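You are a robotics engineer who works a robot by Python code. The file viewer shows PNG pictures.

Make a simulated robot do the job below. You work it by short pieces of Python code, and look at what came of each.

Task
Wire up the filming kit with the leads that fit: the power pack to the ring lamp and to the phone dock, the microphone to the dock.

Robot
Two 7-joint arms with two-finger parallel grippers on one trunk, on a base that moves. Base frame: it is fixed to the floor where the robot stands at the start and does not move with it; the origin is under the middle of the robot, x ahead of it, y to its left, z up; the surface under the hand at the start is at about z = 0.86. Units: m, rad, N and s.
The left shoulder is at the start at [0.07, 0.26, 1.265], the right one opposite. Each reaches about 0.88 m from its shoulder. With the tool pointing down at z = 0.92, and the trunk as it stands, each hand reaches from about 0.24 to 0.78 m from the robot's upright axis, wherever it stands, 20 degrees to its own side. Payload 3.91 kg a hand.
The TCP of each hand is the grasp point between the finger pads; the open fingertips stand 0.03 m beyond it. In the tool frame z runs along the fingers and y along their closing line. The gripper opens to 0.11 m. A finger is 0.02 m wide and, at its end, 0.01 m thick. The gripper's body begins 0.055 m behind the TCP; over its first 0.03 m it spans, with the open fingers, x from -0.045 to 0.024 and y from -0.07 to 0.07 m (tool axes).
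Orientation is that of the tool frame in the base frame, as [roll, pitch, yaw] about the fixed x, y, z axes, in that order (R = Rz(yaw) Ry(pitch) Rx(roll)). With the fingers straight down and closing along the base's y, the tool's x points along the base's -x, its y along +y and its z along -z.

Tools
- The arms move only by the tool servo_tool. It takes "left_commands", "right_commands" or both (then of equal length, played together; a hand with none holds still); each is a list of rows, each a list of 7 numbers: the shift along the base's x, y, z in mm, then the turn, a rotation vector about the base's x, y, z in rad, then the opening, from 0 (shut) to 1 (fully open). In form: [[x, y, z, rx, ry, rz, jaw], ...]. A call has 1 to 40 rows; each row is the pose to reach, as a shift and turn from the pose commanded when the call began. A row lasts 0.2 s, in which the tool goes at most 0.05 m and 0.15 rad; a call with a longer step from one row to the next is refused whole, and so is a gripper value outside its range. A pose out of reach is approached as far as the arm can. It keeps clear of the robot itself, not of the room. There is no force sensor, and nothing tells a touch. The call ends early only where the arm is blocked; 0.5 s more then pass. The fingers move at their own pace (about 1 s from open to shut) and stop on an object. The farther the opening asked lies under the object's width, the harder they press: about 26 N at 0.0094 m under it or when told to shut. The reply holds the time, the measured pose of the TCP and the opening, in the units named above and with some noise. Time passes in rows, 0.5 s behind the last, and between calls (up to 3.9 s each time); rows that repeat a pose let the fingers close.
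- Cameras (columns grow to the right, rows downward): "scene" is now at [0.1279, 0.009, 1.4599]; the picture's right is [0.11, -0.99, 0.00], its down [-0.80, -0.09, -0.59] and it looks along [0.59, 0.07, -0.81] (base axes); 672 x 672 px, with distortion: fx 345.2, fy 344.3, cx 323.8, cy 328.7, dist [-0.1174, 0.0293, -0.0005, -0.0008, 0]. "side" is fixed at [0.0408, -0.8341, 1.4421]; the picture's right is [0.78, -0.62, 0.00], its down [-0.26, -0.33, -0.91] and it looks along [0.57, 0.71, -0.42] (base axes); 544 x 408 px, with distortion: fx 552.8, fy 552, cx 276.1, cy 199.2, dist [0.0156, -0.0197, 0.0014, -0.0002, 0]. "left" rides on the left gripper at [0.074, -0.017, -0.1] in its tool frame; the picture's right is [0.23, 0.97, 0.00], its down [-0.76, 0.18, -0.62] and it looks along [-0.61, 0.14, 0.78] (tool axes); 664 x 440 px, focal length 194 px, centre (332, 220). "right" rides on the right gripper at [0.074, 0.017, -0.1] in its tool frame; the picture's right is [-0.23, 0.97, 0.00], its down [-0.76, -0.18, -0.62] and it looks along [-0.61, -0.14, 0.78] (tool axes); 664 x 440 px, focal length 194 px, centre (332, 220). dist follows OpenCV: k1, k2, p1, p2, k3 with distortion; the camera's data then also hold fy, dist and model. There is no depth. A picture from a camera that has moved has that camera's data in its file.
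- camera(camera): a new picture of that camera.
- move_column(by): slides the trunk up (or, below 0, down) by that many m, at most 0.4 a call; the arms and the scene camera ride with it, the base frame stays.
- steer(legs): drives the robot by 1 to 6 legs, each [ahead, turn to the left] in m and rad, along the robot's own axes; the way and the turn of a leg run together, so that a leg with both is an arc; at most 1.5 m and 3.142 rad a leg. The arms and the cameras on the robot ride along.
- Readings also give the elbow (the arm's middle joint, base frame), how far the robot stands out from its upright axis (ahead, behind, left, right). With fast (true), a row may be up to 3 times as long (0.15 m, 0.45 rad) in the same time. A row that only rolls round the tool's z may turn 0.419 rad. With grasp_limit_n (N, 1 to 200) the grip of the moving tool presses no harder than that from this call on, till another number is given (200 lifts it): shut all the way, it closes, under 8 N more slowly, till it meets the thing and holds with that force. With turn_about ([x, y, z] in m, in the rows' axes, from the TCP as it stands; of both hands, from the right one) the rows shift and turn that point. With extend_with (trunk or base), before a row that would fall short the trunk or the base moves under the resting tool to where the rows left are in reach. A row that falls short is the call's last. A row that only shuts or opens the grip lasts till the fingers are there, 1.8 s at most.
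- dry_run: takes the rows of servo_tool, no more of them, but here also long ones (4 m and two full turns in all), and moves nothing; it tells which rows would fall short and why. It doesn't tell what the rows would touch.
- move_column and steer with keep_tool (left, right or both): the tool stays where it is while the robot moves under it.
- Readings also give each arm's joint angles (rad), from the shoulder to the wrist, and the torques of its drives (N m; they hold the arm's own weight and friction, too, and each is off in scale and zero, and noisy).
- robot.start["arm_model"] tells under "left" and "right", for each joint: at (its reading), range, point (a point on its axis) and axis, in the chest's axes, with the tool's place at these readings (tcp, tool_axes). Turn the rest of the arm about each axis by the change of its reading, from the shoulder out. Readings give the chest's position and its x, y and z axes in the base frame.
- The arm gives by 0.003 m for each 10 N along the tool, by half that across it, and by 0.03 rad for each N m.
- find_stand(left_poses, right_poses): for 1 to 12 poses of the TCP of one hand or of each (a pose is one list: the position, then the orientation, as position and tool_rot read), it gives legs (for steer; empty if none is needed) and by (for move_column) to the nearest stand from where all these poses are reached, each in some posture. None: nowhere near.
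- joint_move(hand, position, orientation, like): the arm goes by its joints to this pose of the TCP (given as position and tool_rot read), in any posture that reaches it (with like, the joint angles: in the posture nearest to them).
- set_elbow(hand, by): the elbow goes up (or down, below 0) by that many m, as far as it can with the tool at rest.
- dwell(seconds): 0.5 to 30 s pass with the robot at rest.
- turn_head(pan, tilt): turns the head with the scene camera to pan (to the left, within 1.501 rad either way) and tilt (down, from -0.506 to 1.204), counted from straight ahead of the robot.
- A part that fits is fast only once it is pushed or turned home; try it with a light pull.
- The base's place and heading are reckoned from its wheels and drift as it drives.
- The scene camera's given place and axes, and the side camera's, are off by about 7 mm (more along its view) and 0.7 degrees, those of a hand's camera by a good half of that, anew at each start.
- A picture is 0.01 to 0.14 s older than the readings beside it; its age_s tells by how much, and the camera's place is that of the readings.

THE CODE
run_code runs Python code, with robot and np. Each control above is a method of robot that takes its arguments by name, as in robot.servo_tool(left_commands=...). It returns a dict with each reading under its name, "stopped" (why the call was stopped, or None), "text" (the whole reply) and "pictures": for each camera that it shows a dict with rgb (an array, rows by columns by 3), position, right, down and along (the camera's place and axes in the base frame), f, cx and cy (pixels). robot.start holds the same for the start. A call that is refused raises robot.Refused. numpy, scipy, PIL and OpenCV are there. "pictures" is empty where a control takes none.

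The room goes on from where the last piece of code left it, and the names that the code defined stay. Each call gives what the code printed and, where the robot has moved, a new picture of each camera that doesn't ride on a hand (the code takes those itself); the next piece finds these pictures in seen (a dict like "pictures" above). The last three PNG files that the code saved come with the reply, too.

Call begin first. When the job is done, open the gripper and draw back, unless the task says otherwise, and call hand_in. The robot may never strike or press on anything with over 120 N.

Request:
begin()

```text
The code runs in /workdir/runs/start0.
time_s: 0.0
left_position: [0.4659, 0.4301, 1.2154]
left_tool_rot: [-3.141, 0.0, 3.141]
left_finger_gap: 0.1098
left_joint angles: [-0.466, 2.417, 0.492, 1.84, -1.196, 0.661, 2.381]
left_joint torques: [13.6, 10.86, 5.59, -4.56, 0.04, -0.03, -0.06]
left_elbow: [0.2263, 0.4989, 1.5159]
right_position: [0.3831, -0.0531, 1.248]
right_tool_rot: [3.141, 0.0, -3.141]
right_finger_gap: 0.1101
right_joint angles: [2.231, 0.187, -1.491, 1.993, -1.459, 0.672, -2.841]
right_joint torques: [16.1, 0.63, 6.87, -3.09, 0.02, 0.05, 0.14]
right_elbow: [0.3663, -0.2997, 1.4984]
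trunk travel left (down, up): [-0.775, 0.165]
robot x, y, heading: [-0.0015, 0.002, -0.0]
stands out: [0.519, 0.284, 0.584, 0.363]
chest position: [-0.0002, -0.0007, 1.2654]
chest axes: [[1.0, 0.0, -0.0002], [0.0, 1.0, -0.0002], [0.0002, 0.0002, 1.0]]
head pan, tilt: [0.112, 0.939]
at 0 s; pictures: scene, side
```

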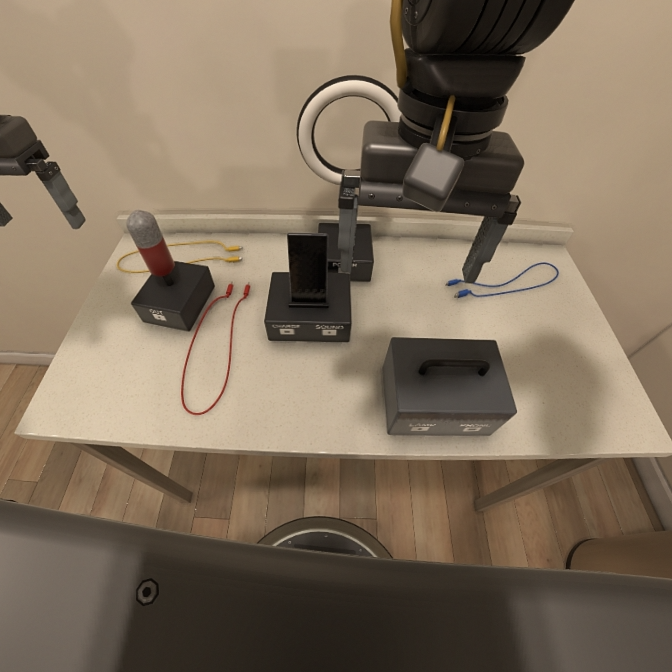

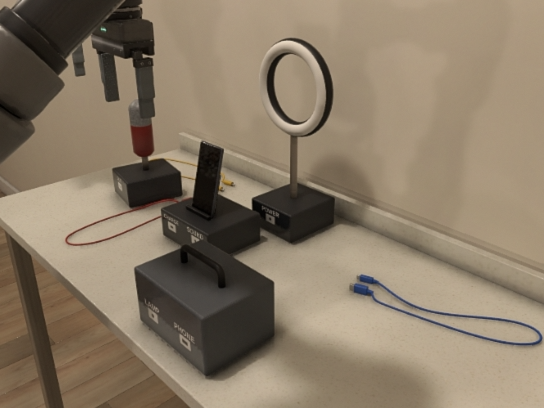

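```python
from PIL import Image
import cv2, json
print(robot.start.keys())
print(robot.start['arm_model'])
for k,v in robot.start['pictures'].items():
    print(k,{a:b for a,b in v.items() if a!='rgb'})
P={}
for c in ['left','right']:
    r=robot.camera(camera=c); P[c]=r['pictures'][c]
    print(r['text'])
    print({a:b for a,b in P[c].items() if a!='rgb'})
im=np.vstack([P['left']['rgb'],P['right']['rgb']])
Image.fromarray(im).resize((664*3//2,880*3//2),Image.LANCZOS).save('a.png')
s=robot.start['pictures']['scene']['rgb']
Image.fromarray(s[180:470,90:590]).resize((1500,870),Image.LANCZOS).save('b.png')
s=robot.start['pictures']['side']['rgb']
Image.fromarray(s).resize((544*3,408*3),Image.LANCZOS).save('c.png')
```

```text
dict_keys(['stopped', 'text', 'time_s', 'left_position', 'left_tool_rot', 'left_finger_gap', 'left_joint angles', 'left_joint torques', 'left_elbow', 'right_position', 'right_tool_rot', 'right_finger_gap', 'right_joint angles', 'right_joint torques', 'right_elbow', 'trunk travel left (down, up)', 'robot x, y, heading', 'stands out', 'chest position', 'chest axes', 'head pan, tilt', 'pictures', 'arm_model'])
{'left': {'at': [-0.46548, 2.41746, 0.49288, 1.8401, -1.19538, 0.66165, 2.38063], 'range': [[-1.15192, 2.96706], [-0.40143, 2.56563], [-2.56563, 2.56563], [0.03491, 2.51327], [-1.46608, 1.46608], [-2.00713, 2.00713], [-3.00197, 3.00197]], 'point': [[0.0698, 0.1876, 0.0001], [0.0698, 0.26, 0.0001], [0.108, 0.3351, 0.0761], [0.2258, 0.4996, 0.2499], [0.4303, 0.3963, 0.2018], [0.4648, 0.4292, 0.1407], [0.4648, 0.4292, 0.0857]], 'axis': [[0.0, -1.0, -0.0002], [0.8936, 0.0001, -0.4488], [-0.3362, -0.6624, -0.6695], [0.1609, 0.66, -0.7338], [-0.571, -0.5442, -0.6147], [-0.6899, 0.7239, 0.0], [-0.0003, -0.0002, 1.0]], 'slides': [False, False, False, False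, False, False, False], 'tcp': [0.4649, 0.4292, -0.0493], 'tool_axes': [[-1.0, -0.0005, -0.0003], [-0.0005, 1.0, 0.0002], [0.0003, 0.0002, -1.0]]}, 'right': {'at': [2.23123, 0.18675, -1.49103, 1.99299, -1.45997, 0.67143, -2.8407], 'range': [[-1.15192, 2.96706], [-0.40143, 2.56563], [-2.56563, 2.56563], [0.03491, 2.51327], [-1.46608, 1.46608], [-2.00713, 2.00713], [-3.00197, 3.00197]], 'point': [[0.0698, -0.188, 0.0001], [0.0698, -0.2603, 0.0], [0.1579, -0.2814, 0.0685], [0.3664, -0.3003, 0.2336], [0.3364, -0.0681, 0.233], [0.3825, -0.0537, 0.1723], [0.3825, -0.0537, 0.1173]], 'axis': [[0.0, -1.0, -0.0002], [0.6136, 0.0001, -0.7896], [0.7759, -0.1858, 0.6029], [-0.6233, -0.0784, 0.7781], [0.7477, 0.2318, 0.6223], [-0.2967, 0.955, 0.0007], [0.0, 0.0007, -1.0]], 'slides': [False, False, False, False, False, False, False], 'tcp': [0.3825, -0.0536, -0.0177], 'tool_axes': [[-1.0, -0.0004, 0.0], [-0.0004, 1.0, 0.0007], [0.0, 0.0007, -1.0]]}}
scene {'position': array([0.1279, 0.009 , 1.4599]), 'right': array([ 1.120e-01, -9.937e-01,  1.000e-04]), 'down': array([-0.8018, -0.0904, -0.5907]), 'along': array([ 0.5869,  0.066 , -0.8069]), 'f': 345.2, 'cx': 323.8, 'cy': 328.7, 'fy': 344.3, 'dist': array([-0.1174,  0.0293, -0.0005, -0.0008,  0.    ]), 'model': 'radial', 'age_s': 0.051}
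right {'position': array([ 0.3091, -0.0353,  1.347 ]), 'right': array([ 2.264e-01,  9.740e-01, -4.000e-04]), 'down': array([ 0.7613, -0.1768,  0.6239]), 'along': array([ 0.6076, -0.1416, -0.7815]), 'f': 193.9, 'cx': 332.0, 'cy': 220.0, 'age_s': 0.033}
left {'position': array([0.3917, 0.4122, 1.3162]), 'right': array([-2.276e-01,  9.737e-01,  2.000e-04]), 'down': array([0.7619, 0.1779, 0.6227]), 'along': array([ 0.6063,  0.1419, -0.7825]), 'f': 193.9, 'cx': 332.0, 'cy': 220.0, 'age_s': 0.026}
side {'position': array([ 0.0408, -0.8341,  1.4421]), 'right': array([ 0.7821, -0.6232,  0.    ]), 'down': array([-0.2615, -0.3281, -0.9077]), 'along': array([ 0.5657,  0.7099, -0.4196]), 'f': 552.8, 'cx': 276.1, 'cy': 199.2, 'fy': 552.0, 'dist': array([ 0.0156, -0.0197,  0.0014, -0.0002,  0.    ]), 'model': 'radial', 'age_s': 0.093}
taken
{'position': array([0.3917, 0.4122, 1.3162]), 'right': array([-2.276e-01,  9.737e-01,  2.000e-04]), 'down': array([0.7619, 0.1779, 0.6227]), 'along': array([ 0.6063,  0.1419, -0.7825]), 'f': 193.9, 'cx': 332.0, 'cy': 220.0, 'age_s': 0.026}
taken
{'position': array([ 0.3091, -0.0353,  1.347 ]), 'right': array([ 2.264e-01,  9.740e-01, -4.000e-04]), 'down': array([ 0.7613, -0.1768,  0.6239]), 'along': array([ 0.6076, -0.1416, -0.7815]), 'f': 193.9, 'cx': 332.0, 'cy': 220.0, 'age_s': 0.033}
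at 0 s; pictures: a.png, b.png, c.png
```

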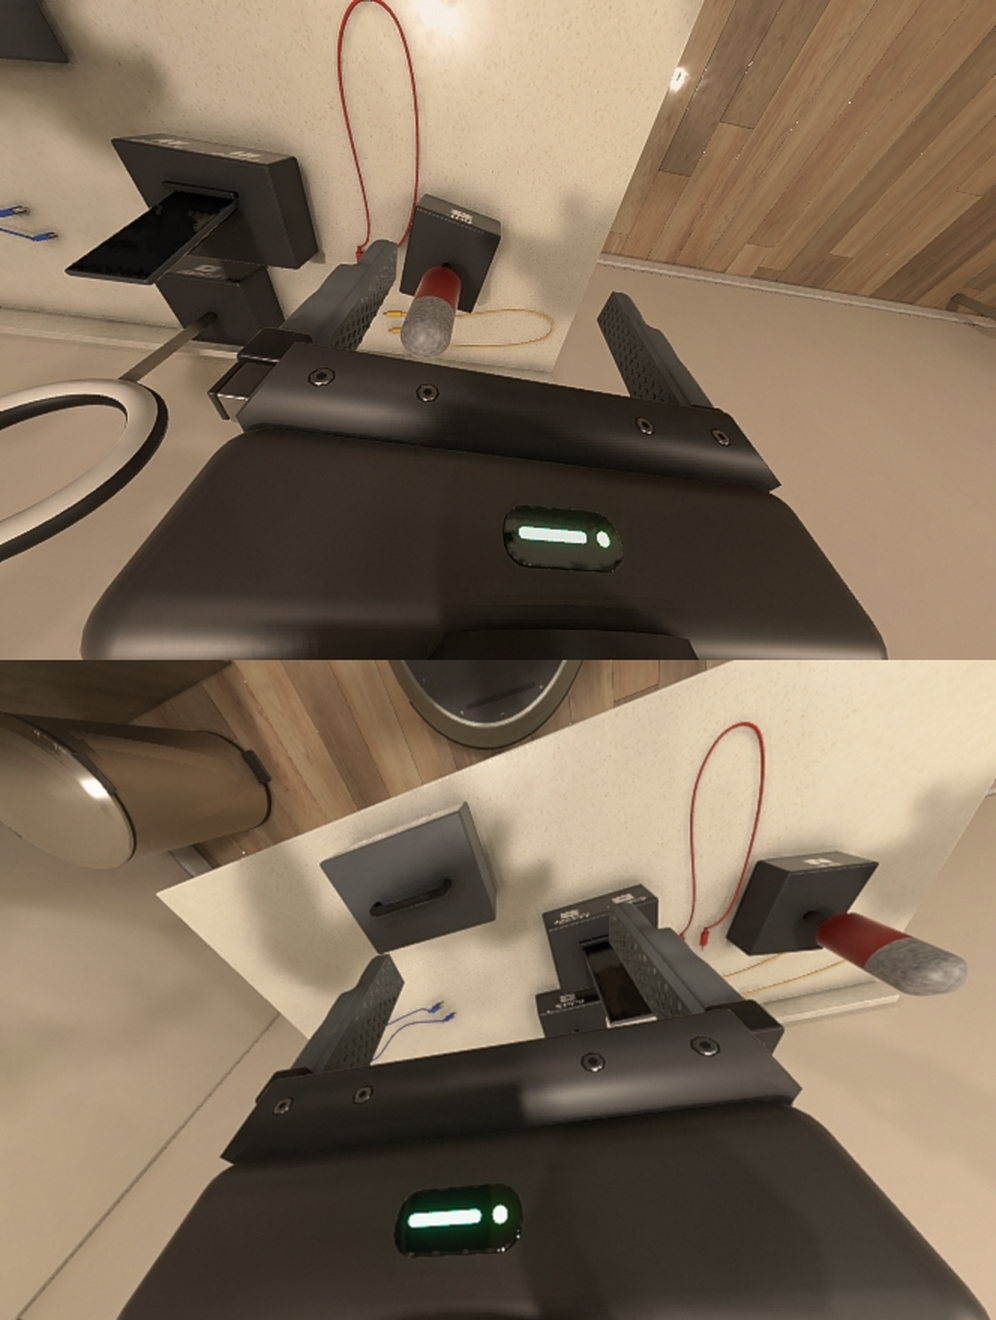

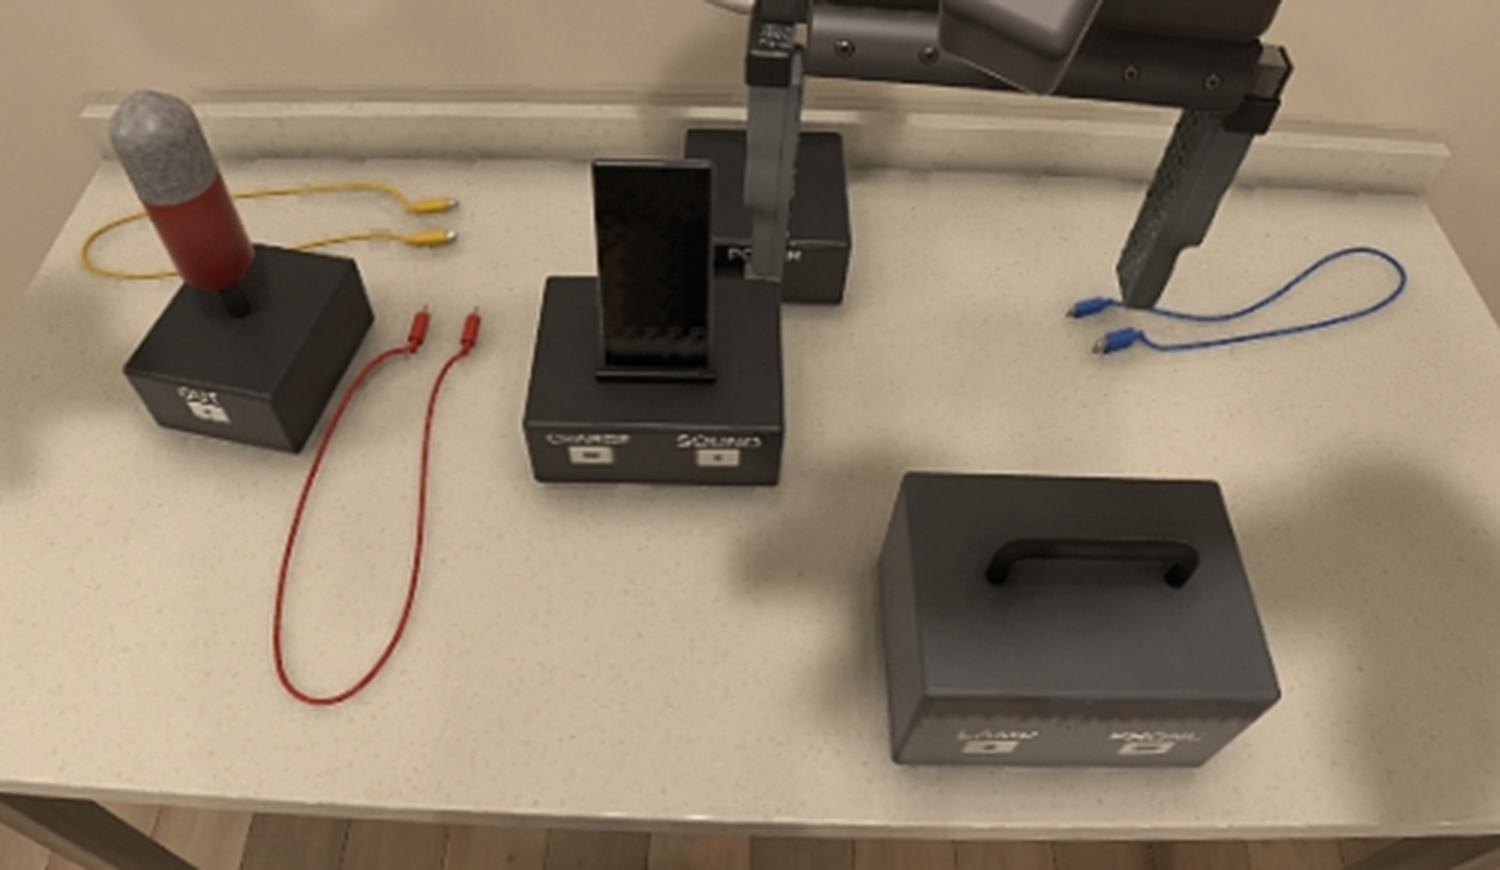

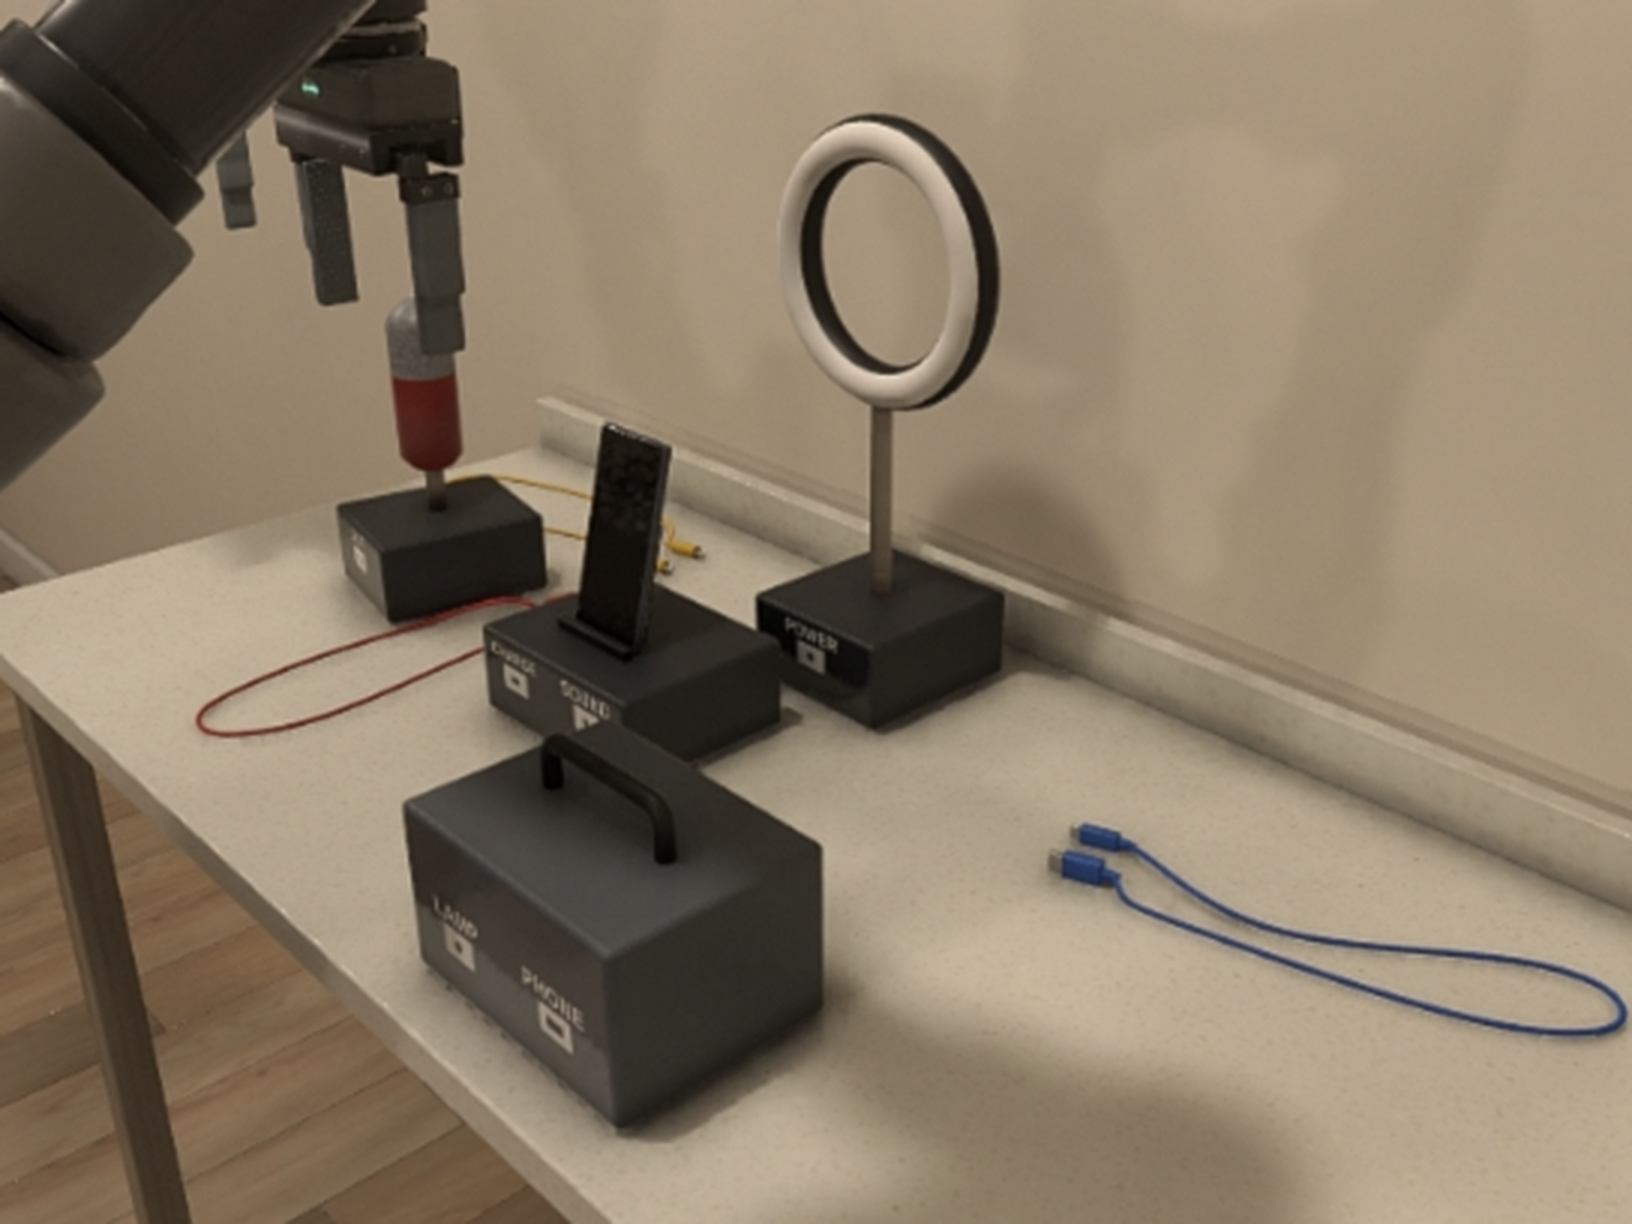

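```python
import time
from scipy.spatial.transform import Rotation as Rot
np.set_printoptions(precision=4,suppress=True,linewidth=160)
def Kd(p):
    K=np.array([[p['f'],0,p['cx']],[0,p.get('fy',p['f']),p['cy']],[0,0,1.]])
    d=np.array(p.get('dist',np.zeros(5)),float)
    return K,d
def Rc(p): return np.array([p['right'],p['down'],p['along']],float).T
def ray(p,uv):
    K,d=Kd(p)
    n=cv2.undistortPointsIter(np.array([[uv]],float),K,d,None,None,(3,50,1e-9))[0,0]
    v=Rc(p)@np.array([n[0],n[1],1.]); return np.array(p['position'],float),v/np.linalg.norm(v)
def onz(p,uv,z):
    o,v=ray(p,uv); return o+v*(z-o[2])/v[2]
def onplane(p,uv,pt,n):
    o,v=ray(p,uv); return o+v*np.dot(np.array(pt)-o,n)/np.dot(v,n)
def proj(p,X):
    X=np.atleast_2d(np.array(X,float)); K,d=Kd(p)
    c=(X-p['position'])@Rc(p)
    uv=cv2.projectPoints(c,np.zeros(3),np.zeros(3),K,d)[0][:,0]
    return uv if len(uv)>1 else uv[0]
def tri(obs):
    A=np.zeros((3,3));b=np.zeros(3)
    for p,uv in obs:
        o,v=ray(p,uv);M=np.eye(3)-np.outer(v,v);A+=M;b+=M@o
    X=np.linalg.solve(A,b)
    return X,[np.round(proj(p,X)-uv,1) for p,uv in obs]
S0=robot.start['pictures']['scene'];D0=robot.start['pictures']['side']
sb=lambda x,y:(90+x/3-.33,180+y/3-.33)
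dc=lambda x,y:(x/3-.33,y/3-.33)
pts={'pack FRT':(sb(1279,695),dc(612,955)),'pack FLT':(sb(921,697),dc(405,803)),'pack BRT':(sb(1217,481),dc(820,845)),'pack FRB':(sb(1200,765),dc(618,1128)),
'LAMP':(sb(990,747),dc(459,947)),'PHONE':(sb(1146,748),dc(555,1026)),'CHARGE':(sb(591,455),dc(515,681)),'OUT':(sb(208,412),dc(361,556)),
'dock FLT':(sb(526,421),dc(485,626)),'dock FRT':(sb(783,425),dc(626,703)),'lamp FRT':(sb(850,243),dc(872,645)),'lamp FRB':(sb(841,303),dc(874,727)),'lamp BRT':(sb(841,133),dc(1003,594)),
'blueA':(sb(1121,340),dc(1083,868)),'blueC':(sb(1092,307),dc(1100,837)),'yel1':(sb(430,205),dc(683,548)),'micFRT':(sb(303,392),dc(386,549)),'phoneTR':(sb(711,161),dc(669,444))}
for k,(a,b) in pts.items():
    print(k,*tri([(S0,a),(D0,b)]))
for k,a in {'dockBLT':(548,278),'dockBRT':(779,282),'SOUND':(718,457)}.items(): print(k,onz(S0,sb(*a),0.92 if k!='SOUND' else .89))
for k,a in {'red1':(420,328),'red2':(470,330),'redloop':(320,703),'yel1':(430,205),'yel2':(430,238),'yelloop':(84,255),'blueloop':(1403,270),'edgeL':(0,780),'edgeR':(1500,825),'backL':(110,160),'backR':(1425,195)}.items(): print(k,onz(S0,sb(*a),0.862))
```

```text
pack FRT [ 0.3611 -0.2698  0.9617] [array([-0.1,  1.1]), array([ 0.9, -0.8])]
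pack FLT [ 0.3453 -0.0797  0.9586] [array([-0.1,  0.5]), array([ 0.4, -0.3])]
pack BRT [ 0.4957 -0.2581  0.9629] [array([-0.2,  1.4]), array([ 1.1, -1.2])]
pack FRB [ 0.3592 -0.2687  0.8572] [array([-0.1,  1.2]), array([ 1.2, -0.9])]
LAMP [ 0.3461 -0.1307  0.8925] [array([-0.1,  1.1]), array([ 1. , -0.7])]
PHONE [ 0.3532 -0.2215  0.8932] [array([-0.1,  1.1]), array([ 1. , -0.8])]
CHARGE [0.5233 0.1296 0.8915] [array([-0.2,  1.2]), array([ 0.8, -0.8])]
OUT [0.5317 0.4108 0.891 ] [array([-0.1,  0.5]), array([ 0.3, -0.3])]
dock FLT [0.5248 0.171  0.92  ] [array([-0.3,  1.7]), array([ 1.1, -1. ])]
dock FRT [0.5389 0.0029 0.9225] [array([-0.2,  1.5]), array([ 1. , -1.1])]
lamp FRT [ 0.7165 -0.0363  0.9249] [array([-0.1,  0.9]), array([ 0.6, -0.8])]
lamp FRB [ 0.7191 -0.0364  0.858 ] [array([-0.1,  0.8]), array([ 0.5, -0.7])]
lamp BRT [ 0.8542 -0.0259  0.922 ] [array([-0.1,  1.1]), array([ 0.6, -1. ])]
blueA [ 0.7012 -0.2589  0.8624] [array([-0.2,  0.9]), array([ 0.7, -1. ])]
blueC [ 0.7364 -0.2402  0.8612] [array([-0.1,  0.9]), array([ 0.6, -0.9])]
yel1 [0.7991 0.3267 0.8572] [array([-0.1,  1.2]), array([ 0.7, -0.9])]
micFRT [0.5203 0.3208 0.9334] [array([-0.4,  2.4]), array([ 1.5, -1.4])]
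phoneTR [0.6165 0.0592 1.0704] [array([-0.2,  1.5]), array([ 0.7, -1. ])]
dockBLT [0.662  0.1838 0.92  ]
dockBRT [0.6766 0.0141 0.92  ]
SOUND [0.5353 0.0442 0.89  ]
red1 [0.6539 0.2925 0.862 ]
red2 [0.6559 0.2522 0.862 ]
redloop [0.3412 0.2704 0.862 ]
yel1 [0.7984 0.3251 0.862 ]
yel2 [0.7567 0.3133 0.862 ]
yelloop [0.709  0.6167 0.862 ]
blueloop [ 0.8224 -0.5299  0.862 ]
edgeL [0.2641 0.4548 0.862 ]
edgeR [ 0.3351 -0.4521  0.862 ]
backL [0.8367 0.6558 0.862 ]
backR [ 0.9323 -0.5866  0.862 ]
at 0 s; pictures: none, as the robot has not moved
```

```python
def R_of(rpy): return Rot.from_euler('xyz',rpy).as_matrix()
rs=[robot.dwell(seconds=0.5) for i in range(10)]
print(rs[0]['text'])
for h in ['left','right']:
    p=np.array([r[h+'_position'] for r in rs]); 
    rv=np.array([Rot.from_matrix(R_of(r[h+'_tool_rot'])@R_of([np.pi,0,np.pi]).T).as_rotvec() for r in rs])
    print(h,p.mean(0),p.std(0),rv.mean(0),rv.std(0), np.std([r[h+'_joint angles'] for r in rs],0),np.std([r[h+'_joint torques'] for r in rs],0))
    cs=[robot.camera(camera=h) for i in range(5)]
    print(cs[0].keys())
    print(np.array([np.r_[c['pictures'][h]['position'],c['pictures'][h]['along']] for c in cs]))
print(rs[0]['left_position'],rs[0]['left_tool_rot'],rs[0]['left_joint angles'])
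print(tri([(S0,sb(779,282)),(D0,dc(779,648))]), tri([(S0,sb(779,282)),(D0,dc(779,648))]))
print(onplane(D0,dc(811,657),[0.7165,-0.0363,0.92],[1,0.08,0]),onplane(D0,dc(757,595),[0.7165,-0.0363,0.92],[1,0.08,0]))
```

```text
time_s: 0.5
left_position: [0.4659, 0.4301, 1.2155]
left_tool_rot: [-3.141, 0.0, 3.141]
left_finger_gap: 0.1098
left_joint angles: [-0.466, 2.417, 0.492, 1.84, -1.196, 0.661, 2.381]
left_joint torques: [13.76, 10.41, 5.35, -4.5, -0.01, 0.0, -0.01]
left_elbow: [0.2263, 0.4989, 1.5159]
right_position: [0.3831, -0.0531, 1.248]
right_tool_rot: [3.141, 0.0, -3.141]
right_finger_gap: 0.1101
right_joint angles: [2.231, 0.187, -1.491, 1.993, -1.459, 0.672, -2.841]
right_joint torques: [15.35, 0.57, 7.6, -2.57, 0.05, 0.04, 0.22]
right_elbow: [0.3663, -0.2997, 1.4984]
trunk travel left (down, up): [-0.775, 0.165]
robot x, y, heading: [-0.0015, 0.002, -0.0]
stands out: [0.519, 0.284, 0.583, 0.363]
chest position: [-0.0002, -0.0007, 1.2654]
chest axes: [[1.0, 0.0, -0.0002], [0.0, 1.0, -0.0002], [0.0002, 0.0002, 1.0]]
head pan, tilt: [0.112, 0.939]
left [0.4659 0.4301 1.2154] [0. 0. 0.] [-0.0006  0.     -0.0006] [0. 0. 0.] [0. 0. 0. 0. 0. 0. 0.] [0.3032 0.2212 0.2824 0.2605 0.0307 0.0353 0.0564]
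dict_keys(['stopped', 'text', 'taken', 'pictures'])
[[ 0.3917  0.4122  1.3162  0.6063  0.1419 -0.7825]
 [ 0.3917  0.4122  1.3162  0.6063  0.1419 -0.7825]
 [ 0.3917  0.4122  1.3162  0.6063  0.1419 -0.7825]
 [ 0.3917  0.4122  1.3162  0.6063  0.1419 -0.7825]
 [ 0.3917  0.4122  1.3162  0.6063  0.1419 -0.7825]]
right [ 0.3831 -0.0531  1.248 ] [0. 0. 0.] [0.0006 0.     0.0006] [0. 0. 0.] [0. 0. 0. 0. 0. 0. 0.] [0.3246 0.2496 0.2967 0.2001 0.0369 0.035  0.0364]
dict_keys(['stopped', 'text', 'taken', 'pictures'])
[[ 0.3091 -0.0353  1.347   0.6076 -0.1415 -0.7815]
 [ 0.3091 -0.0353  1.347   0.6076 -0.1415 -0.7815]
 [ 0.3091 -0.0353  1.347   0.6076 -0.1415 -0.7815]
 [ 0.3091 -0.0353  1.347   0.6076 -0.1415 -0.7815]
 [ 0.3091 -0.0353  1.347   0.6076 -0.1415 -0.7815]]
[0.4659, 0.4301, 1.2155] [-3.141, 0.0, 3.141] [-0.466, 2.417, 0.492, 1.84, -1.196, 0.661, 2.381]
(array([0.674 , 0.0144, 0.9174]), [array([-0.3,  1.7]), array([ 1. , -1.4])]) (array([0.674 , 0.0144, 0.9174]), [array([-0.3,  1.7]), array([ 1. , -1.4])])
[0.7113 0.0289 0.8894] [0.7065 0.0888 0.9197]
at 5 s; pictures: scene, side
```

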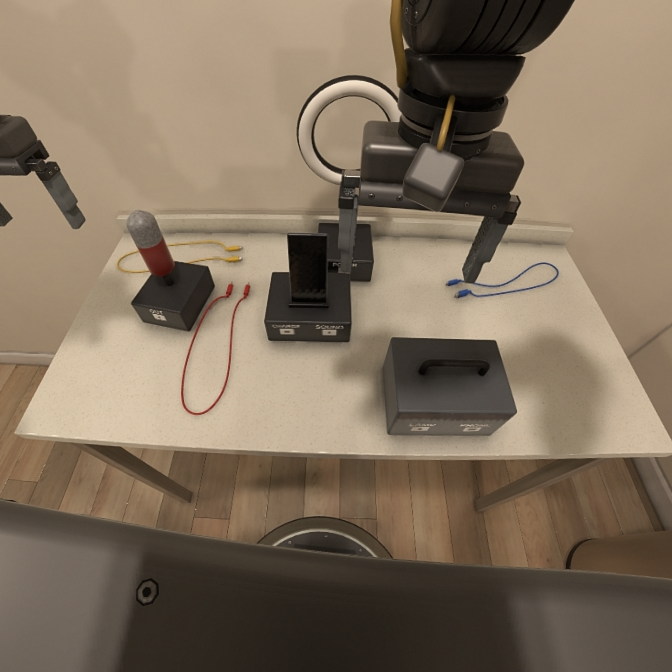

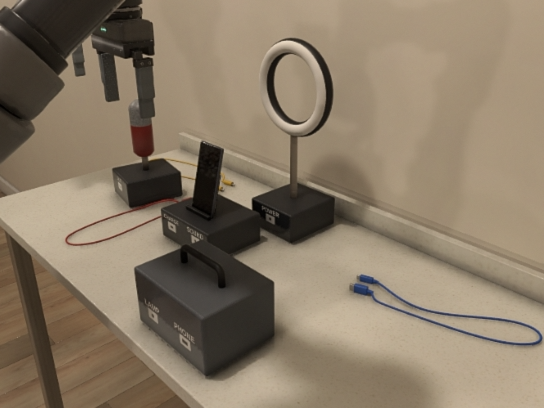

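```python
R0=np.diag([-1.,1,-1])
def Rt(yaw,tilt=0,roll=0):
    # yaw: heading of -tool x (deg); tilt>0: fingers lean forward; roll about the heading
    return Rot.from_euler('z',yaw,degrees=True).as_matrix()@Rot.from_euler('x',roll,degrees=True).as_matrix()@Rot.from_euler('y',-tilt,degrees=True).as_matrix()@R0
ST={'r':rs[-1]}; JAW={'left':1.0,'right':1.0}
def pose(h): 
    r=ST['r']; return np.array(r[h+'_position'],float),R_of(r[h+'_tool_rot'])
def upd(r):
    if 'left_position' in r: ST['r']=r
    if r.get('stopped'): print('STOPPED:',r['stopped'])
    return r
def ytr(R):
    y,r,p=Rot.from_matrix(R@R0).as_euler('ZXY',degrees=True); return np.round([y,-p,r],2)
def show(h):
    p,R=pose(h); r=ST['r']; print(h,p,'ytr',ytr(R),'gap',r[h+'_finger_gap'],'q',r[h+'_joint angles'],'elb',r[h+'_elbow'])
def mkrows(dp,drv,jaw,v=0.03,w=0.1,ease=True):
    n=int(max(1,np.ceil(np.linalg.norm(dp)/v),np.ceil(np.linalg.norm(drv)/w)))
    if ease and n>2:
        n=int(np.ceil(n*1.25))+1; t=np.arange(1,n+1)/n; s=0.6*t+0.4*(0.5-0.5*np.cos(np.pi*t))
    else: s=np.arange(1,n+1)/n
    return [[*(dp*1000*a),*(drv*a),jaw] for a in s]
def play(h,rows,**kw):
    # rows from the pose at the start; split in calls of 40
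    off=np.zeros(3);Ro=Rot.identity()
    for i in range(0,len(rows),40):
        ch=[[*(np.array(x[:3])-off),*((Rot.from_rotvec(x[3:6])*Ro.inv()).as_rotvec()),x[6]] for x in rows[i:i+40]]
        r=upd(robot.servo_tool(**{h+'_commands':[[float(a) for a in x] for x in ch]},**kw))
        if r.get('stopped'): break
        l=rows[i:i+40][-1]; off=np.array(l[:3]);Ro=Rot.from_rotvec(l[3:6])
    JAW[h]=rows[-1][6]
    return r
def dry(h,wps):
    p0,Ra=pose(h)
    rows=[[*map(float,(np.array(p)-p0)*1000),*map(float,Rot.from_matrix(R@Ra.T).as_rotvec()),JAW[h]] for p,R in wps]
    r=robot.dry_run(**{h+'_commands':rows}); return r['text']
def go(h,p=None,R=None,jaw=None,v=0.03,w=0.1,fix=0,**kw):
    p0,Ra=pose(h)
    p=p0 if p is None else np.array(p,float); R=Ra if R is None else R
    jaw=JAW[h] if jaw is None else jaw
    for k in range(fix+1):
        p0,Ra=pose(h)
        r=play(h,mkrows(p-p0,Rot.from_matrix(R@Ra.T).as_rotvec(),jaw,v,w),**kw)
        p1,R1=pose(h); e=np.linalg.norm(p1-p); er=Rot.from_matrix(R@R1.T).magnitude()
        if r.get('stopped') or e>0.006 or er>0.05:
            print('OFF',h,p1-p,er,r['text'][:300]); raise RuntimeError('move fell short')
        if e<0.0002 and er<0.002: break
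    return r
def rel(h,dp=(0,0,0),drv=(0,0,0),jaw=None,v=0.02,w=0.08,**kw):
    return play(h,mkrows(np.array(dp,float),np.array(drv,float),JAW[h] if jaw is None else jaw,v,w),**kw)
IM=[]
def snap(c,n=1):
    ps=[robot.camera(camera=c)['pictures'][c] for i in range(n)]
    p=dict(ps[-1]); p['rgb']=np.mean([q['rgb'] for q in ps],0).round().astype(np.uint8); p['cam']=c
    if c in('left','right'): p['tp'],p['tR']=pose(c)
    p['id']=len(IM); IM.append(p); return p
def crop(p,c,r,s=6,flip=False,grid=True,gain=1.0):
    r=(r,r) if np.isscalar(r) else r
    x0,y0=int(round(c[0]))-r[0],int(round(c[1]))-r[1]
    im=Image.fromarray(p['rgb']).crop((x0,y0,x0+2*r[0],y0+2*r[1])).resize((2*r[0]*s,2*r[1]*s),Image.BICUBIC)
    a=np.array(im)
    if gain!=1: a=(255*(a/255.)**(1/gain)).astype(np.uint8)
    a=np.ascontiguousarray(a)
    if grid:
        st=10 if r[0]<=60 else 20 if r[0]<=140 else 50
        for x in range((x0//st+1)*st,x0+2*r[0],st):
            X=int((x-x0+.5)*s); cv2.line(a,(X,0),(X,8),(0,255,255),1); cv2.putText(a,str(x),(X-12,20),0,0.4,(0,255,255),1)
        for y in range((y0//st+1)*st,y0+2*r[1],st):
            Y=int((y-y0+.5)*s); cv2.line(a,(0,Y),(8,Y),(0,255,255),1); cv2.putText(a,str(y),(10,Y+4),0,0.4,(0,255,255),1)
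    return a
def full(p,s=2,gain=1.0):
    h,w=p['rgb'].shape[:2]; return crop(p,(w//2,h//2),(w//2,h//2),s,gain=gain)
def save(name,ims,cols=None):
    if not isinstance(ims,list): ims=[ims]
    cols=cols or len(ims); H=max(i.shape[0] for i in ims);W=max(i.shape[1] for i in ims)
    rows=-(-len(ims)//cols); o=np.zeros((H*rows,W*cols,3),np.uint8)
    for k,i in enumerate(ims): o[k//cols*H:k//cols*H+i.shape[0],k%cols*W:k%cols*W+i.shape[1]]=i
    Image.fromarray(o).save(name)
print(dry('right',[([0.5,-0.25,1.2],Rt(0)),([0.66,-0.27,1.0],Rt(0)),([0.68,-0.26,0.93],Rt(0)),([0.68,-0.14,0.95],Rt(90))]))
go('right',[0.5,-0.25,1.2],Rt(0)); show('right'); a=snap('right')
go('right',[0.66,-0.27,1.0],Rt(0)); show('right'); b=snap('right')
save('a.png',[full(a),full(b)],1)
```

```text
right hand would fall short: row 1, 2, 3, 4 (row 1: joint 3, 7 at its end (1 is at the shoulder); short by 0.099 m and 0.0 rad; another posture of the arm reaches the last pose; with extend_with the robot looks for a place from which the rows are in reach)
OFF right [-0.0512  0.0827  0.0187] 0.004717202579391435 time_s: 7.2
left_position: [0.4656, 0.43, 1.2155]
left_tool_rot: [-3.141, 0.0, 3.141]
left_finger_gap: 0.1098
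left_joint angles: [-0.466, 2.417, 0.494, 1.841, -1.194, 0.66, 2.382]
left_joint torques: [13.74, 10.71, 5.25, -4.46, 0.03, -0.08, -0.02]
left_elbow: [0.2263, 0.4989, 1.5159]
right_position:
Traceback (most recent call last):
  File "code4", line 80, in <module>
    go('right',[0.5,-0.25,1.2],Rt(0)); show('right'); a=snap('right')
    ~~^^^^^^^^^^^^^^^^^^^^^^^^^^^^^^^
  File "code4", line 46, in go
    print('OFF',h,p1-p,er,r['text'][:300]); raise RuntimeError('move fell short')
                                            ^^^^^^^^^^^^^^^^^^^^^^^^^^^^^^^^^^^^^
RuntimeError: move fell short
at 7 s; pictures: scene, side
```

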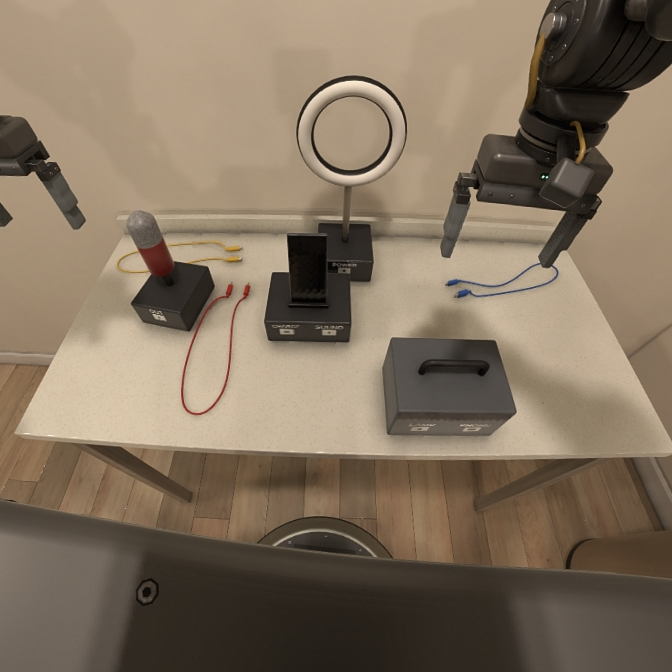

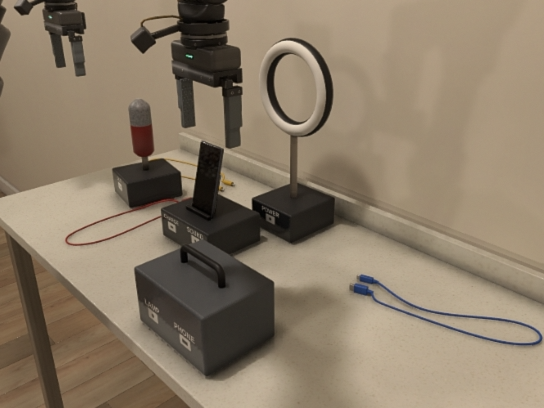

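```python
show('right');print(ST['r']['text'])
AM=robot.start['arm_model']
from scipy.optimize import least_squares
def fk(h,q,chest=None,allp=False):
    m=AM[h]; R=np.eye(3);t=np.zeros(3);P=[]
    for i in range(7):
        a=np.array(m['axis'][i]);a=a/np.linalg.norm(a);pt=np.array(m['point'][i])
        P.append(R@pt+t)
        Ri=Rot.from_rotvec(a*(q[i]-m['at'][i])).as_matrix()
        t=t+R@(pt-Ri@pt);R=R@Ri
    c=np.array(ST['r']['chest position'] if chest is None else chest); C=np.array(ST['r']['chest axes']).T
    p=C@(R@np.array(m['tcp'])+t)+c; Rr=C@R@np.array(m['tool_axes']).T
    if allp: return p,Rr,np.array(P)@C.T+c
    return p,Rr
def ik(h,p,R,q0,chest=None,wm=0.02):
    rg=np.array(AM[h]['range']);mid=rg.mean(1);half=(rg[:,1]-rg[:,0])/2
    def f(q):
        pp,RR=fk(h,q,chest)
        return np.r_[(pp-p)*10,Rot.from_matrix(RR@R.T).as_rotvec()*3,wm*((q-mid)/half)**3]
    s=least_squares(f,np.clip(q0,rg[:,0]+1e-3,rg[:,1]-1e-3),bounds=(rg[:,0],rg[:,1]),max_nfev=60)
    q=s.x;e=np.linalg.norm(f(q)[:6]);mg=np.min(np.minimum(q-rg[:,0],rg[:,1]-q))
    return q,e,mg
def iks(h,p,R,n=20,chest=None):
    rg=np.array(AM[h]['range']);out=[];rng=np.random.default_rng(0)
    for i in range(n):
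        q,e,mg=ik(h,np.array(p),R,rng.uniform(rg[:,0],rg[:,1]),chest)
        if e<0.01 and not any(np.abs(q-o[0]).max()<0.3 for o in out): out.append((q,mg,fk(h,q,chest,True)[2][3]))
    return sorted(out,key=lambda o:-o[1])
print(fk('right',ST['r']['right_joint angles'])[0])
t0=time.time()
for nm,p,R in [('blue',[0.70,-0.26,0.89],Rt(105)),('blue0',[0.66,-0.27,1.0],Rt(0)),('pack',[0.32,-0.22,0.92],Rt(5,15)),('lamp',[0.68,0.03,0.92],Rt(5,0))]:
    print(nm)
    for q,mg,el in iks('right',p,R,12): print('  ',q.round(2),round(mg,2),el)
print(time.time()-t0)
```

```text
right [ 0.4488 -0.1673  1.2187] ytr [-0.21  0.17  0.03] gap 0.1101 q [2.695, 0.176, -2.548, 2.035, -0.529, 0.735, -3.014] elb [0.2535, -0.3087, 1.5917]
time_s: 7.2
left_position: [0.4656, 0.43, 1.2155]
left_tool_rot: [-3.141, 0.0, 3.141]
left_finger_gap: 0.1098
left_joint angles: [-0.466, 2.417, 0.494, 1.841, -1.194, 0.66, 2.382]
left_joint torques: [13.74, 10.71, 5.25, -4.46, 0.03, -0.08, -0.02]
left_elbow: [0.2263, 0.4989, 1.5159]
right_position: [0.4488, -0.1673, 1.2187]
right_tool_rot: [3.141, 0.003, 3.138]
right_finger_gap: 0.1101
right_joint angles: [2.695, 0.176, -2.548, 2.035, -0.529, 0.735, -3.014]
right_joint torques: [13.46, -0.57, 4.08, -4.08, -0.1, -0.1, 0.08]
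right_elbow: [0.2535, -0.3087, 1.5917]
right hand out of reach, approached as far as the arm can: row 7 (row 7: joint 3, 7 at its end (1 is at the shoulder); short by 0.019 m and 0.0 rad)
right joints allow a turn about the tool's z of: [6.109, 0.0]
trunk travel left (down, up): [-0.775, 0.165]
robot x, y, heading: [-0.0015, 0.002, -0.0]
stands out: [0.519, 0.284, 0.584, 0.38]
chest position: [-0.0006, -0.0006, 1.2659]
chest axes: [[1.0, -0.0002, 0.0002], [0.0002, 1.0, -0.0002], [-0.0002, 0.0002, 1.0]]
head pan, tilt: [0.112, 0.939]
[ 0.4496 -0.1687  1.2191]
blue
   [ 1.04  0.07  0.07  0.56 -0.82 -1.61 -1.11] 0.4 [ 0.4101 -0.2894  1.1017]
   [ 0.95 -0.03 -0.09  0.74  0.46 -1.71 -2.22] 0.3 [ 0.3953 -0.2483  1.0723]
   [ 1.51  0.04 -2.55  0.48 -0.9   0.78  0.5 ] 0.02 [ 0.4454 -0.2575  1.2158]
blue0
   [ 1.76  0.29 -2.15  1.   -1.22  0.43  2.31] 0.25 [ 0.4351 -0.3457  1.3207]
   [ 1.78 -0.26  2.2   1.02  1.17  0.47 -2.37] 0.14 [ 0.437  -0.189   1.3262]
pack
lamp
4.664169788360596
at 7 s; pictures: none, as the robot has not moved
```

```python
def _rod(a,t):
    K=np.array([[0,-a[2],a[1]],[a[2],0,-a[0]],[-a[1],a[0],0]]);return np.eye(3)+np.sin(t)*K+(1-np.cos(t))*K@K
_M={h:dict(ax=np.array([np.array(a)/np.linalg.norm(a) for a in AM[h]['axis']]),pt=np.array(AM[h]['point']),at=np.array(AM[h]['at']),tcp=np.array(AM[h]['tcp']),ta=Rot.from_matrix(np.array(AM[h]['tool_axes']).T).as_matrix(),rg=np.array(AM[h]['range'])) for h in AM}
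def chest_now(): return np.array(ST['r']['chest position']),np.array(ST['r']['chest axes']).T
def fkj(h,q,ch=None):
    m=_M[h];c,C=chest_now() if ch is None else ch
    R=C.copy();t=c.copy();P=np.zeros((7,3));A=np.zeros((7,3))
    for i in range(7):
        P[i]=R@m['pt'][i]+t;A[i]=R@m['ax'][i]
        Ri=_rod(m['ax'][i],q[i]-m['at'][i]);t=t+R@(m['pt'][i]-Ri@m['pt'][i]);R=R@Ri
    p=R@m['tcp']+t
    return p,R@m['ta'],np.vstack([np.cross(A,p-P).T,A.T]),P
def ik(h,p,R,q0,ch=None,it=80,ns=0.15):
    rg=_M[h]['rg'];mid=rg.mean(1);half=(rg[:,1]-rg[:,0])/2;q=np.array(q0,float)
    for k in range(it):
        pp,RR,J,P=fkj(h,q,ch)
        e=np.r_[p-pp,0.3*Rot.from_matrix(R@RR.T).as_rotvec()];J=J*np.array([1,1,1,.3,.3,.3])[:,None]
        Jp=J.T@np.linalg.inv(J@J.T+1e-5*np.eye(6)+0.01*e@e*np.eye(6))
        dq=Jp@e
        if k<it-8: dq+=(np.eye(7)-Jp@J)@(-ns*((q-mid)/half)**5/half*3)
        dq*=min(1,0.4/np.abs(dq).max());q=np.clip(q+dq,rg[:,0],rg[:,1])
    return q,np.linalg.norm(e),np.min(np.minimum(q-rg[:,0],rg[:,1]-q))
def iks(h,p,R,n=16,ch=None):
    rg=_M[h]['rg'];out=[];rng=np.random.default_rng(0)
    for i in range(n):
        q,e,mg=ik(h,np.array(p),R,rng.uniform(rg[:,0],rg[:,1])*0.8,ch)
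        if e<0.001 and not any(np.abs(q-o[0]).max()<0.4 for o in out): out.append((q,mg,fkj(h,q,ch)[3][3]))
    return sorted(out,key=lambda o:-o[1])
def CH(x,y,z,hd=0): return np.array([x,y,z],float),Rot.from_euler('z',hd,degrees=True).as_matrix()
t0=time.time()
for ch in [CH(0,0,1.265),CH(0,0,1.40),CH(-0.15,0,1.35)]:
  print('chest',ch[0])
  for nm,h,p,R in [('blue','right',[0.70,-0.26,0.89],Rt(105)),('pack','right',[0.32,-0.22,0.92],Rt(5,25)),('lamp','right',[0.68,0.03,0.92],Rt(5,20)),('sound','right',[0.5,0.04,0.92],Rt(5,20)),('red','left',[0.65,0.27,0.89],Rt(0,20)),('yel','left',[0.78,0.32,0.89],Rt(-85,20)),('out','left',[0.5,0.42,0.92],Rt(-10,20))]:
    o=iks(h,p,R,10,ch)
    print(nm,len(o))
    for q,mg,el in o[:2]: print('  ',q.round(2),round(mg,2),el.round(2))
print(time.time()-t0)
```

```text
chest [0.    0.    1.265]
blue 3
   [ 1.08  0.09  0.04  0.49 -0.91 -1.56 -1.02] 0.45 [ 0.42 -0.29  1.11]
   [ 0.92  0.    0.02  0.81 -0.09 -1.73 -1.76] 0.27 [ 0.39 -0.26  1.06]
pack 0
lamp 2
   [ 1.02 -0.23 -0.52  0.76 -0.93 -1.34  1.38] 0.17 [ 0.4  -0.16  1.1 ]
   [ 0.84 -0.29 -0.45  0.97 -0.14 -1.53  0.58] 0.11 [ 0.36 -0.14  1.05]
sound 2
   [ 0.54 -0.12 -0.9   1.72  0.29 -1.92  0.56] 0.09 [ 0.28 -0.19  0.96]
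   [ 1.71 -0.2  -2.13  1.65 -1.04 -0.24 -2.96] 0.04 [ 0.43 -0.16  1.3 ]
red 3
   [ 1.35  0.56 -1.61  1.35 -1.11 -0.38  2.28] 0.36 [0.4  0.43 1.19]
   [ 0.57 -0.02  0.18  1.45 -0.54 -1.69  0.36] 0.32 [0.3  0.26 0.96]
yel 0
out 2
   [ 1.35  1.16 -1.62  1.92 -1.05 -0.35  2.06] 0.41 [0.25 0.59 1.22]
   [-1.11  2.26  0.36  1.96 -0.43 -0.23  2.26] 0.05 [0.31 0.54 1.35]
chest [0.  0.  1.4]
blue 0
pack 2
   [-0.34  0.33 -0.25  2.26 -0.5  -1.4   0.82] 0.25 [-0.02 -0.37  1.05]
   [ 1.19  0.43 -2.3   2.26 -1.12 -1.25 -2.99] 0.02 [ 0.39 -0.4   1.25]
lamp 1
   [ 0.92 -0.31 -0.59  0.4  -0.21 -1.01  0.75] 0.09 [ 0.37 -0.13  1.2 ]
sound 2
   [ 0.46 -0.09 -0.77  1.4  -0.64 -1.52  1.34] 0.31 [ 0.26 -0.2   1.07]
   [ 0.39 -0.13 -0.93  1.42  0.49 -1.53  0.37] 0.27 [ 0.23 -0.19  1.06]
red 2
   [ 0.58  0.23 -0.25  1.06 -0.7  -1.14  0.86] 0.63 [0.3  0.34 1.11]
   [ 0.5  -0.07  0.09  1.13  0.27 -1.27 -0.34] 0.33 [0.28 0.24 1.08]
yel 0
out 2
   [ 0.64  1.   -1.01  1.63 -0.92 -0.52  1.64] 0.54 [0.22 0.57 1.23]
   [ 0.32 -0.12  0.84  1.67 -0.56 -1.62 -0.45] 0.28 [0.21 0.24 1.05]
chest [-0.15  0.    1.35]
blue 0
pack 1
   [ 0.02  0.04 -0.17  2.06  0.12 -1.63 -0.02] 0.38 [-0.04 -0.27  0.97]
lamp 0
sound 2
   [ 0.93 -0.19 -0.76  0.75 -0.8  -1.17  1.42] 0.21 [ 0.23 -0.17  1.15]
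   [ 0.76 -0.25 -0.58  0.9  -0.26 -1.35  0.8 ] 0.16 [ 0.19 -0.15  1.1 ]
red 0
yel 0
out 5
   [ 0.62  0.18  0.47  1.13 -0.79 -1.46  0.11] 0.55 [0.16 0.34 1.07]
   [ 1.14  0.75 -1.39  1.08 -0.96 -0.23  1.59] 0.5 [0.19 0.5  1.23]
12.309810161590576
at 7 s; pictures: none, as the robot has not moved
```

```python
upd(robot.move_column(by=0.12)); show('left');show('right');print(ST['r']['chest position'])
TG={}
for h,p in [('right',[0.48,-0.30,1.28]),('left',[0.45,0.36,1.32])]:
    R=Rt(0,70)
    q,e,mg=ik(h,np.array(p),R,[0.4,0.2,0,1.7,0,-1.2,0]); TG[h]=(p,R,q)
    print(h,q,e,mg)
    q0=np.array(ST['r'][h+'_joint angles'])
    for s in np.linspace(0,1,9):
        pp,RR,J,P=fkj(h,q0+(q-q0)*s); print('  ',pp.round(2),P[3].round(2),P[5].round(2))
```

```text
left [0.4652 0.4303 1.3346] ytr [-0.03 -0.11 -0.03] gap 0.1098 q [-0.464, 2.419, 0.49, 1.84, -1.194, 0.663, 2.379] elb [0.2287, 0.5015, 1.6325]
right [ 0.4511 -0.166   1.3372] ytr [-0.21  0.17  0.03] gap 0.1101 q [2.698, 0.169, -2.557, 2.033, -0.515, 0.737, -3.011] elb [0.2557, -0.3066, 1.711]
[0.0006, 0.0015, 1.3854]
right [ 0.3519  0.429  -0.2369  2.5133  0.4896 -1.744  -0.003 ] 0.07024549001632298 0.0
   [ 0.45 -0.17  1.34] [ 0.26 -0.31  1.71] [ 0.45 -0.17  1.53]
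   [ 0.42 -0.03  1.27] [ 0.34 -0.31  1.65] [ 0.43 -0.1   1.45]
   [0.37 0.08 1.28] [ 0.4  -0.32  1.57] [ 0.39 -0.05  1.42]
   [0.34 0.15 1.36] [ 0.43 -0.33  1.47] [ 0.36 -0.03  1.41]
   [0.37 0.14 1.45] [ 0.44 -0.34  1.37] [ 0.35 -0.05  1.42]
   [0.45 0.06 1.5 ] [ 0.42 -0.36  1.28] [ 0.36 -0.09  1.42]
   [ 0.53 -0.06  1.46] [ 0.37 -0.37  1.19] [ 0.37 -0.15  1.41]
   [ 0.55 -0.2   1.36] [ 0.31 -0.39  1.12] [ 0.37 -0.23  1.37]
   [ 0.51 -0.32  1.24] [ 0.22 -0.41  1.07] [ 0.34 -0.31  1.33]
left [ 0.4497  0.4699 -0.0319  2.5133  0.767  -2.0071 -0.3533] 0.09604348410825551 0.0
   [0.47 0.43 1.34] [0.23 0.5  1.64] [0.47 0.43 1.53]
   [0.51 0.46 1.33] [0.17 0.57 1.59] [0.43 0.48 1.5 ]
   [0.55 0.47 1.34] [0.13 0.61 1.52] [0.4  0.5  1.47]
   [0.56 0.49 1.38] [0.11 0.64 1.43] [0.38 0.51 1.43]
   [0.56 0.51 1.41] [0.1  0.64 1.34] [0.37 0.49 1.41]
   [0.53 0.54 1.42] [0.11 0.62 1.26] [0.36 0.47 1.39]
   [0.51 0.54 1.38] [0.15 0.57 1.18] [0.35 0.44 1.38]
   [0.5  0.49 1.32] [0.19 0.51 1.13] [0.34 0.41 1.37]
   [0.49 0.39 1.27] [0.25 0.43 1.09] [0.33 0.38 1.37]
at 9 s; pictures: scene, side
```

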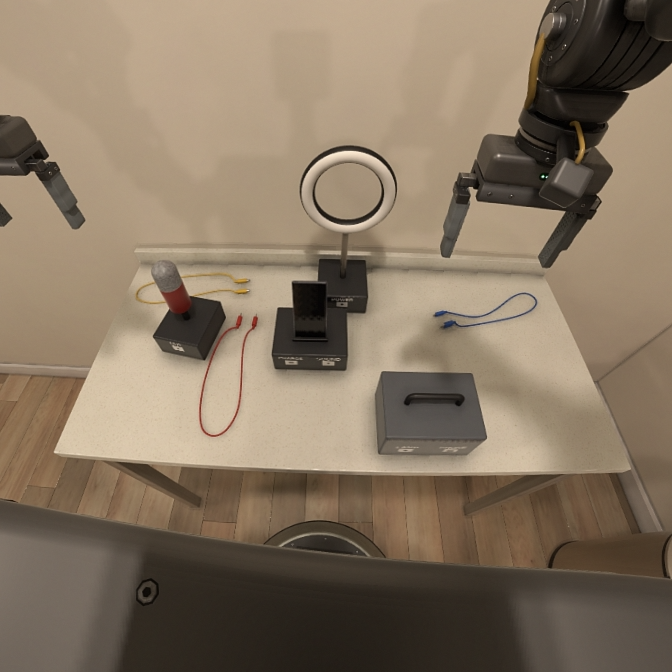

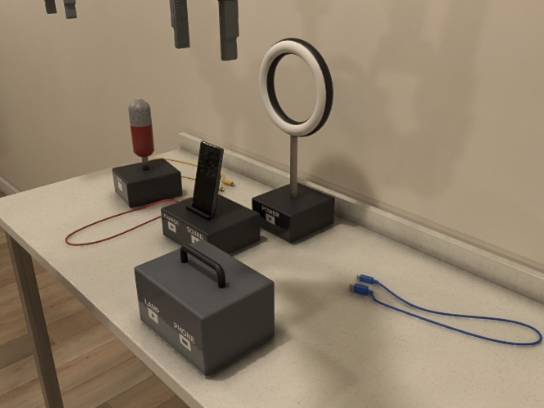

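```python
def rpy(R): return [float(a) for a in Rot.from_matrix(R).as_euler('xyz')]
def jm(h,p,R,q):
    return upd(robot.joint_move(hand=h,position=[float(a) for a in p],orientation=rpy(R),like=[float(a) for a in q]))
for h,p in [('left',[0.58,0.40,1.30]),('right',[0.58,-0.30,1.28])]:
    R=Rt(0,72)
    q,e,mg=ik(h,np.array(p),R,[0.4,0.2,0,1.7,0,-1.2,0]); print(h,q,e,mg)
    try:
        jm(h,p,R,q); show(h)
    except robot.Refused as ex: print(ex)
```

```text
left [ 0.6839  0.0048  0.2947  2.2446  0.9331 -1.773  -1.1708] 6.992820755398195e-16 0.23408851462689628
left [0.5801 0.4009 1.3006] ytr [-0.09 72.02  0.19] gap 0.1098 q [1.042, 1.265, -0.857, 2.243, -0.754, -0.857, 1.962] elb [0.1969, 0.6156, 1.3365]
right [ 0.5007  0.1657 -0.1954  2.3272  0.8425 -1.55   -0.5872] 1.8873902121349328e-16 0.1860535042019862
right [ 0.5796 -0.3     1.2795] ytr [ 0.05 72.19  0.05] gap 0.1101 q [1.922, 0.951, -2.007, 2.328, -0.763, -1.145, 2.546] elb [0.3022, -0.5485, 1.459]
at 19 s; pictures: scene, side
```

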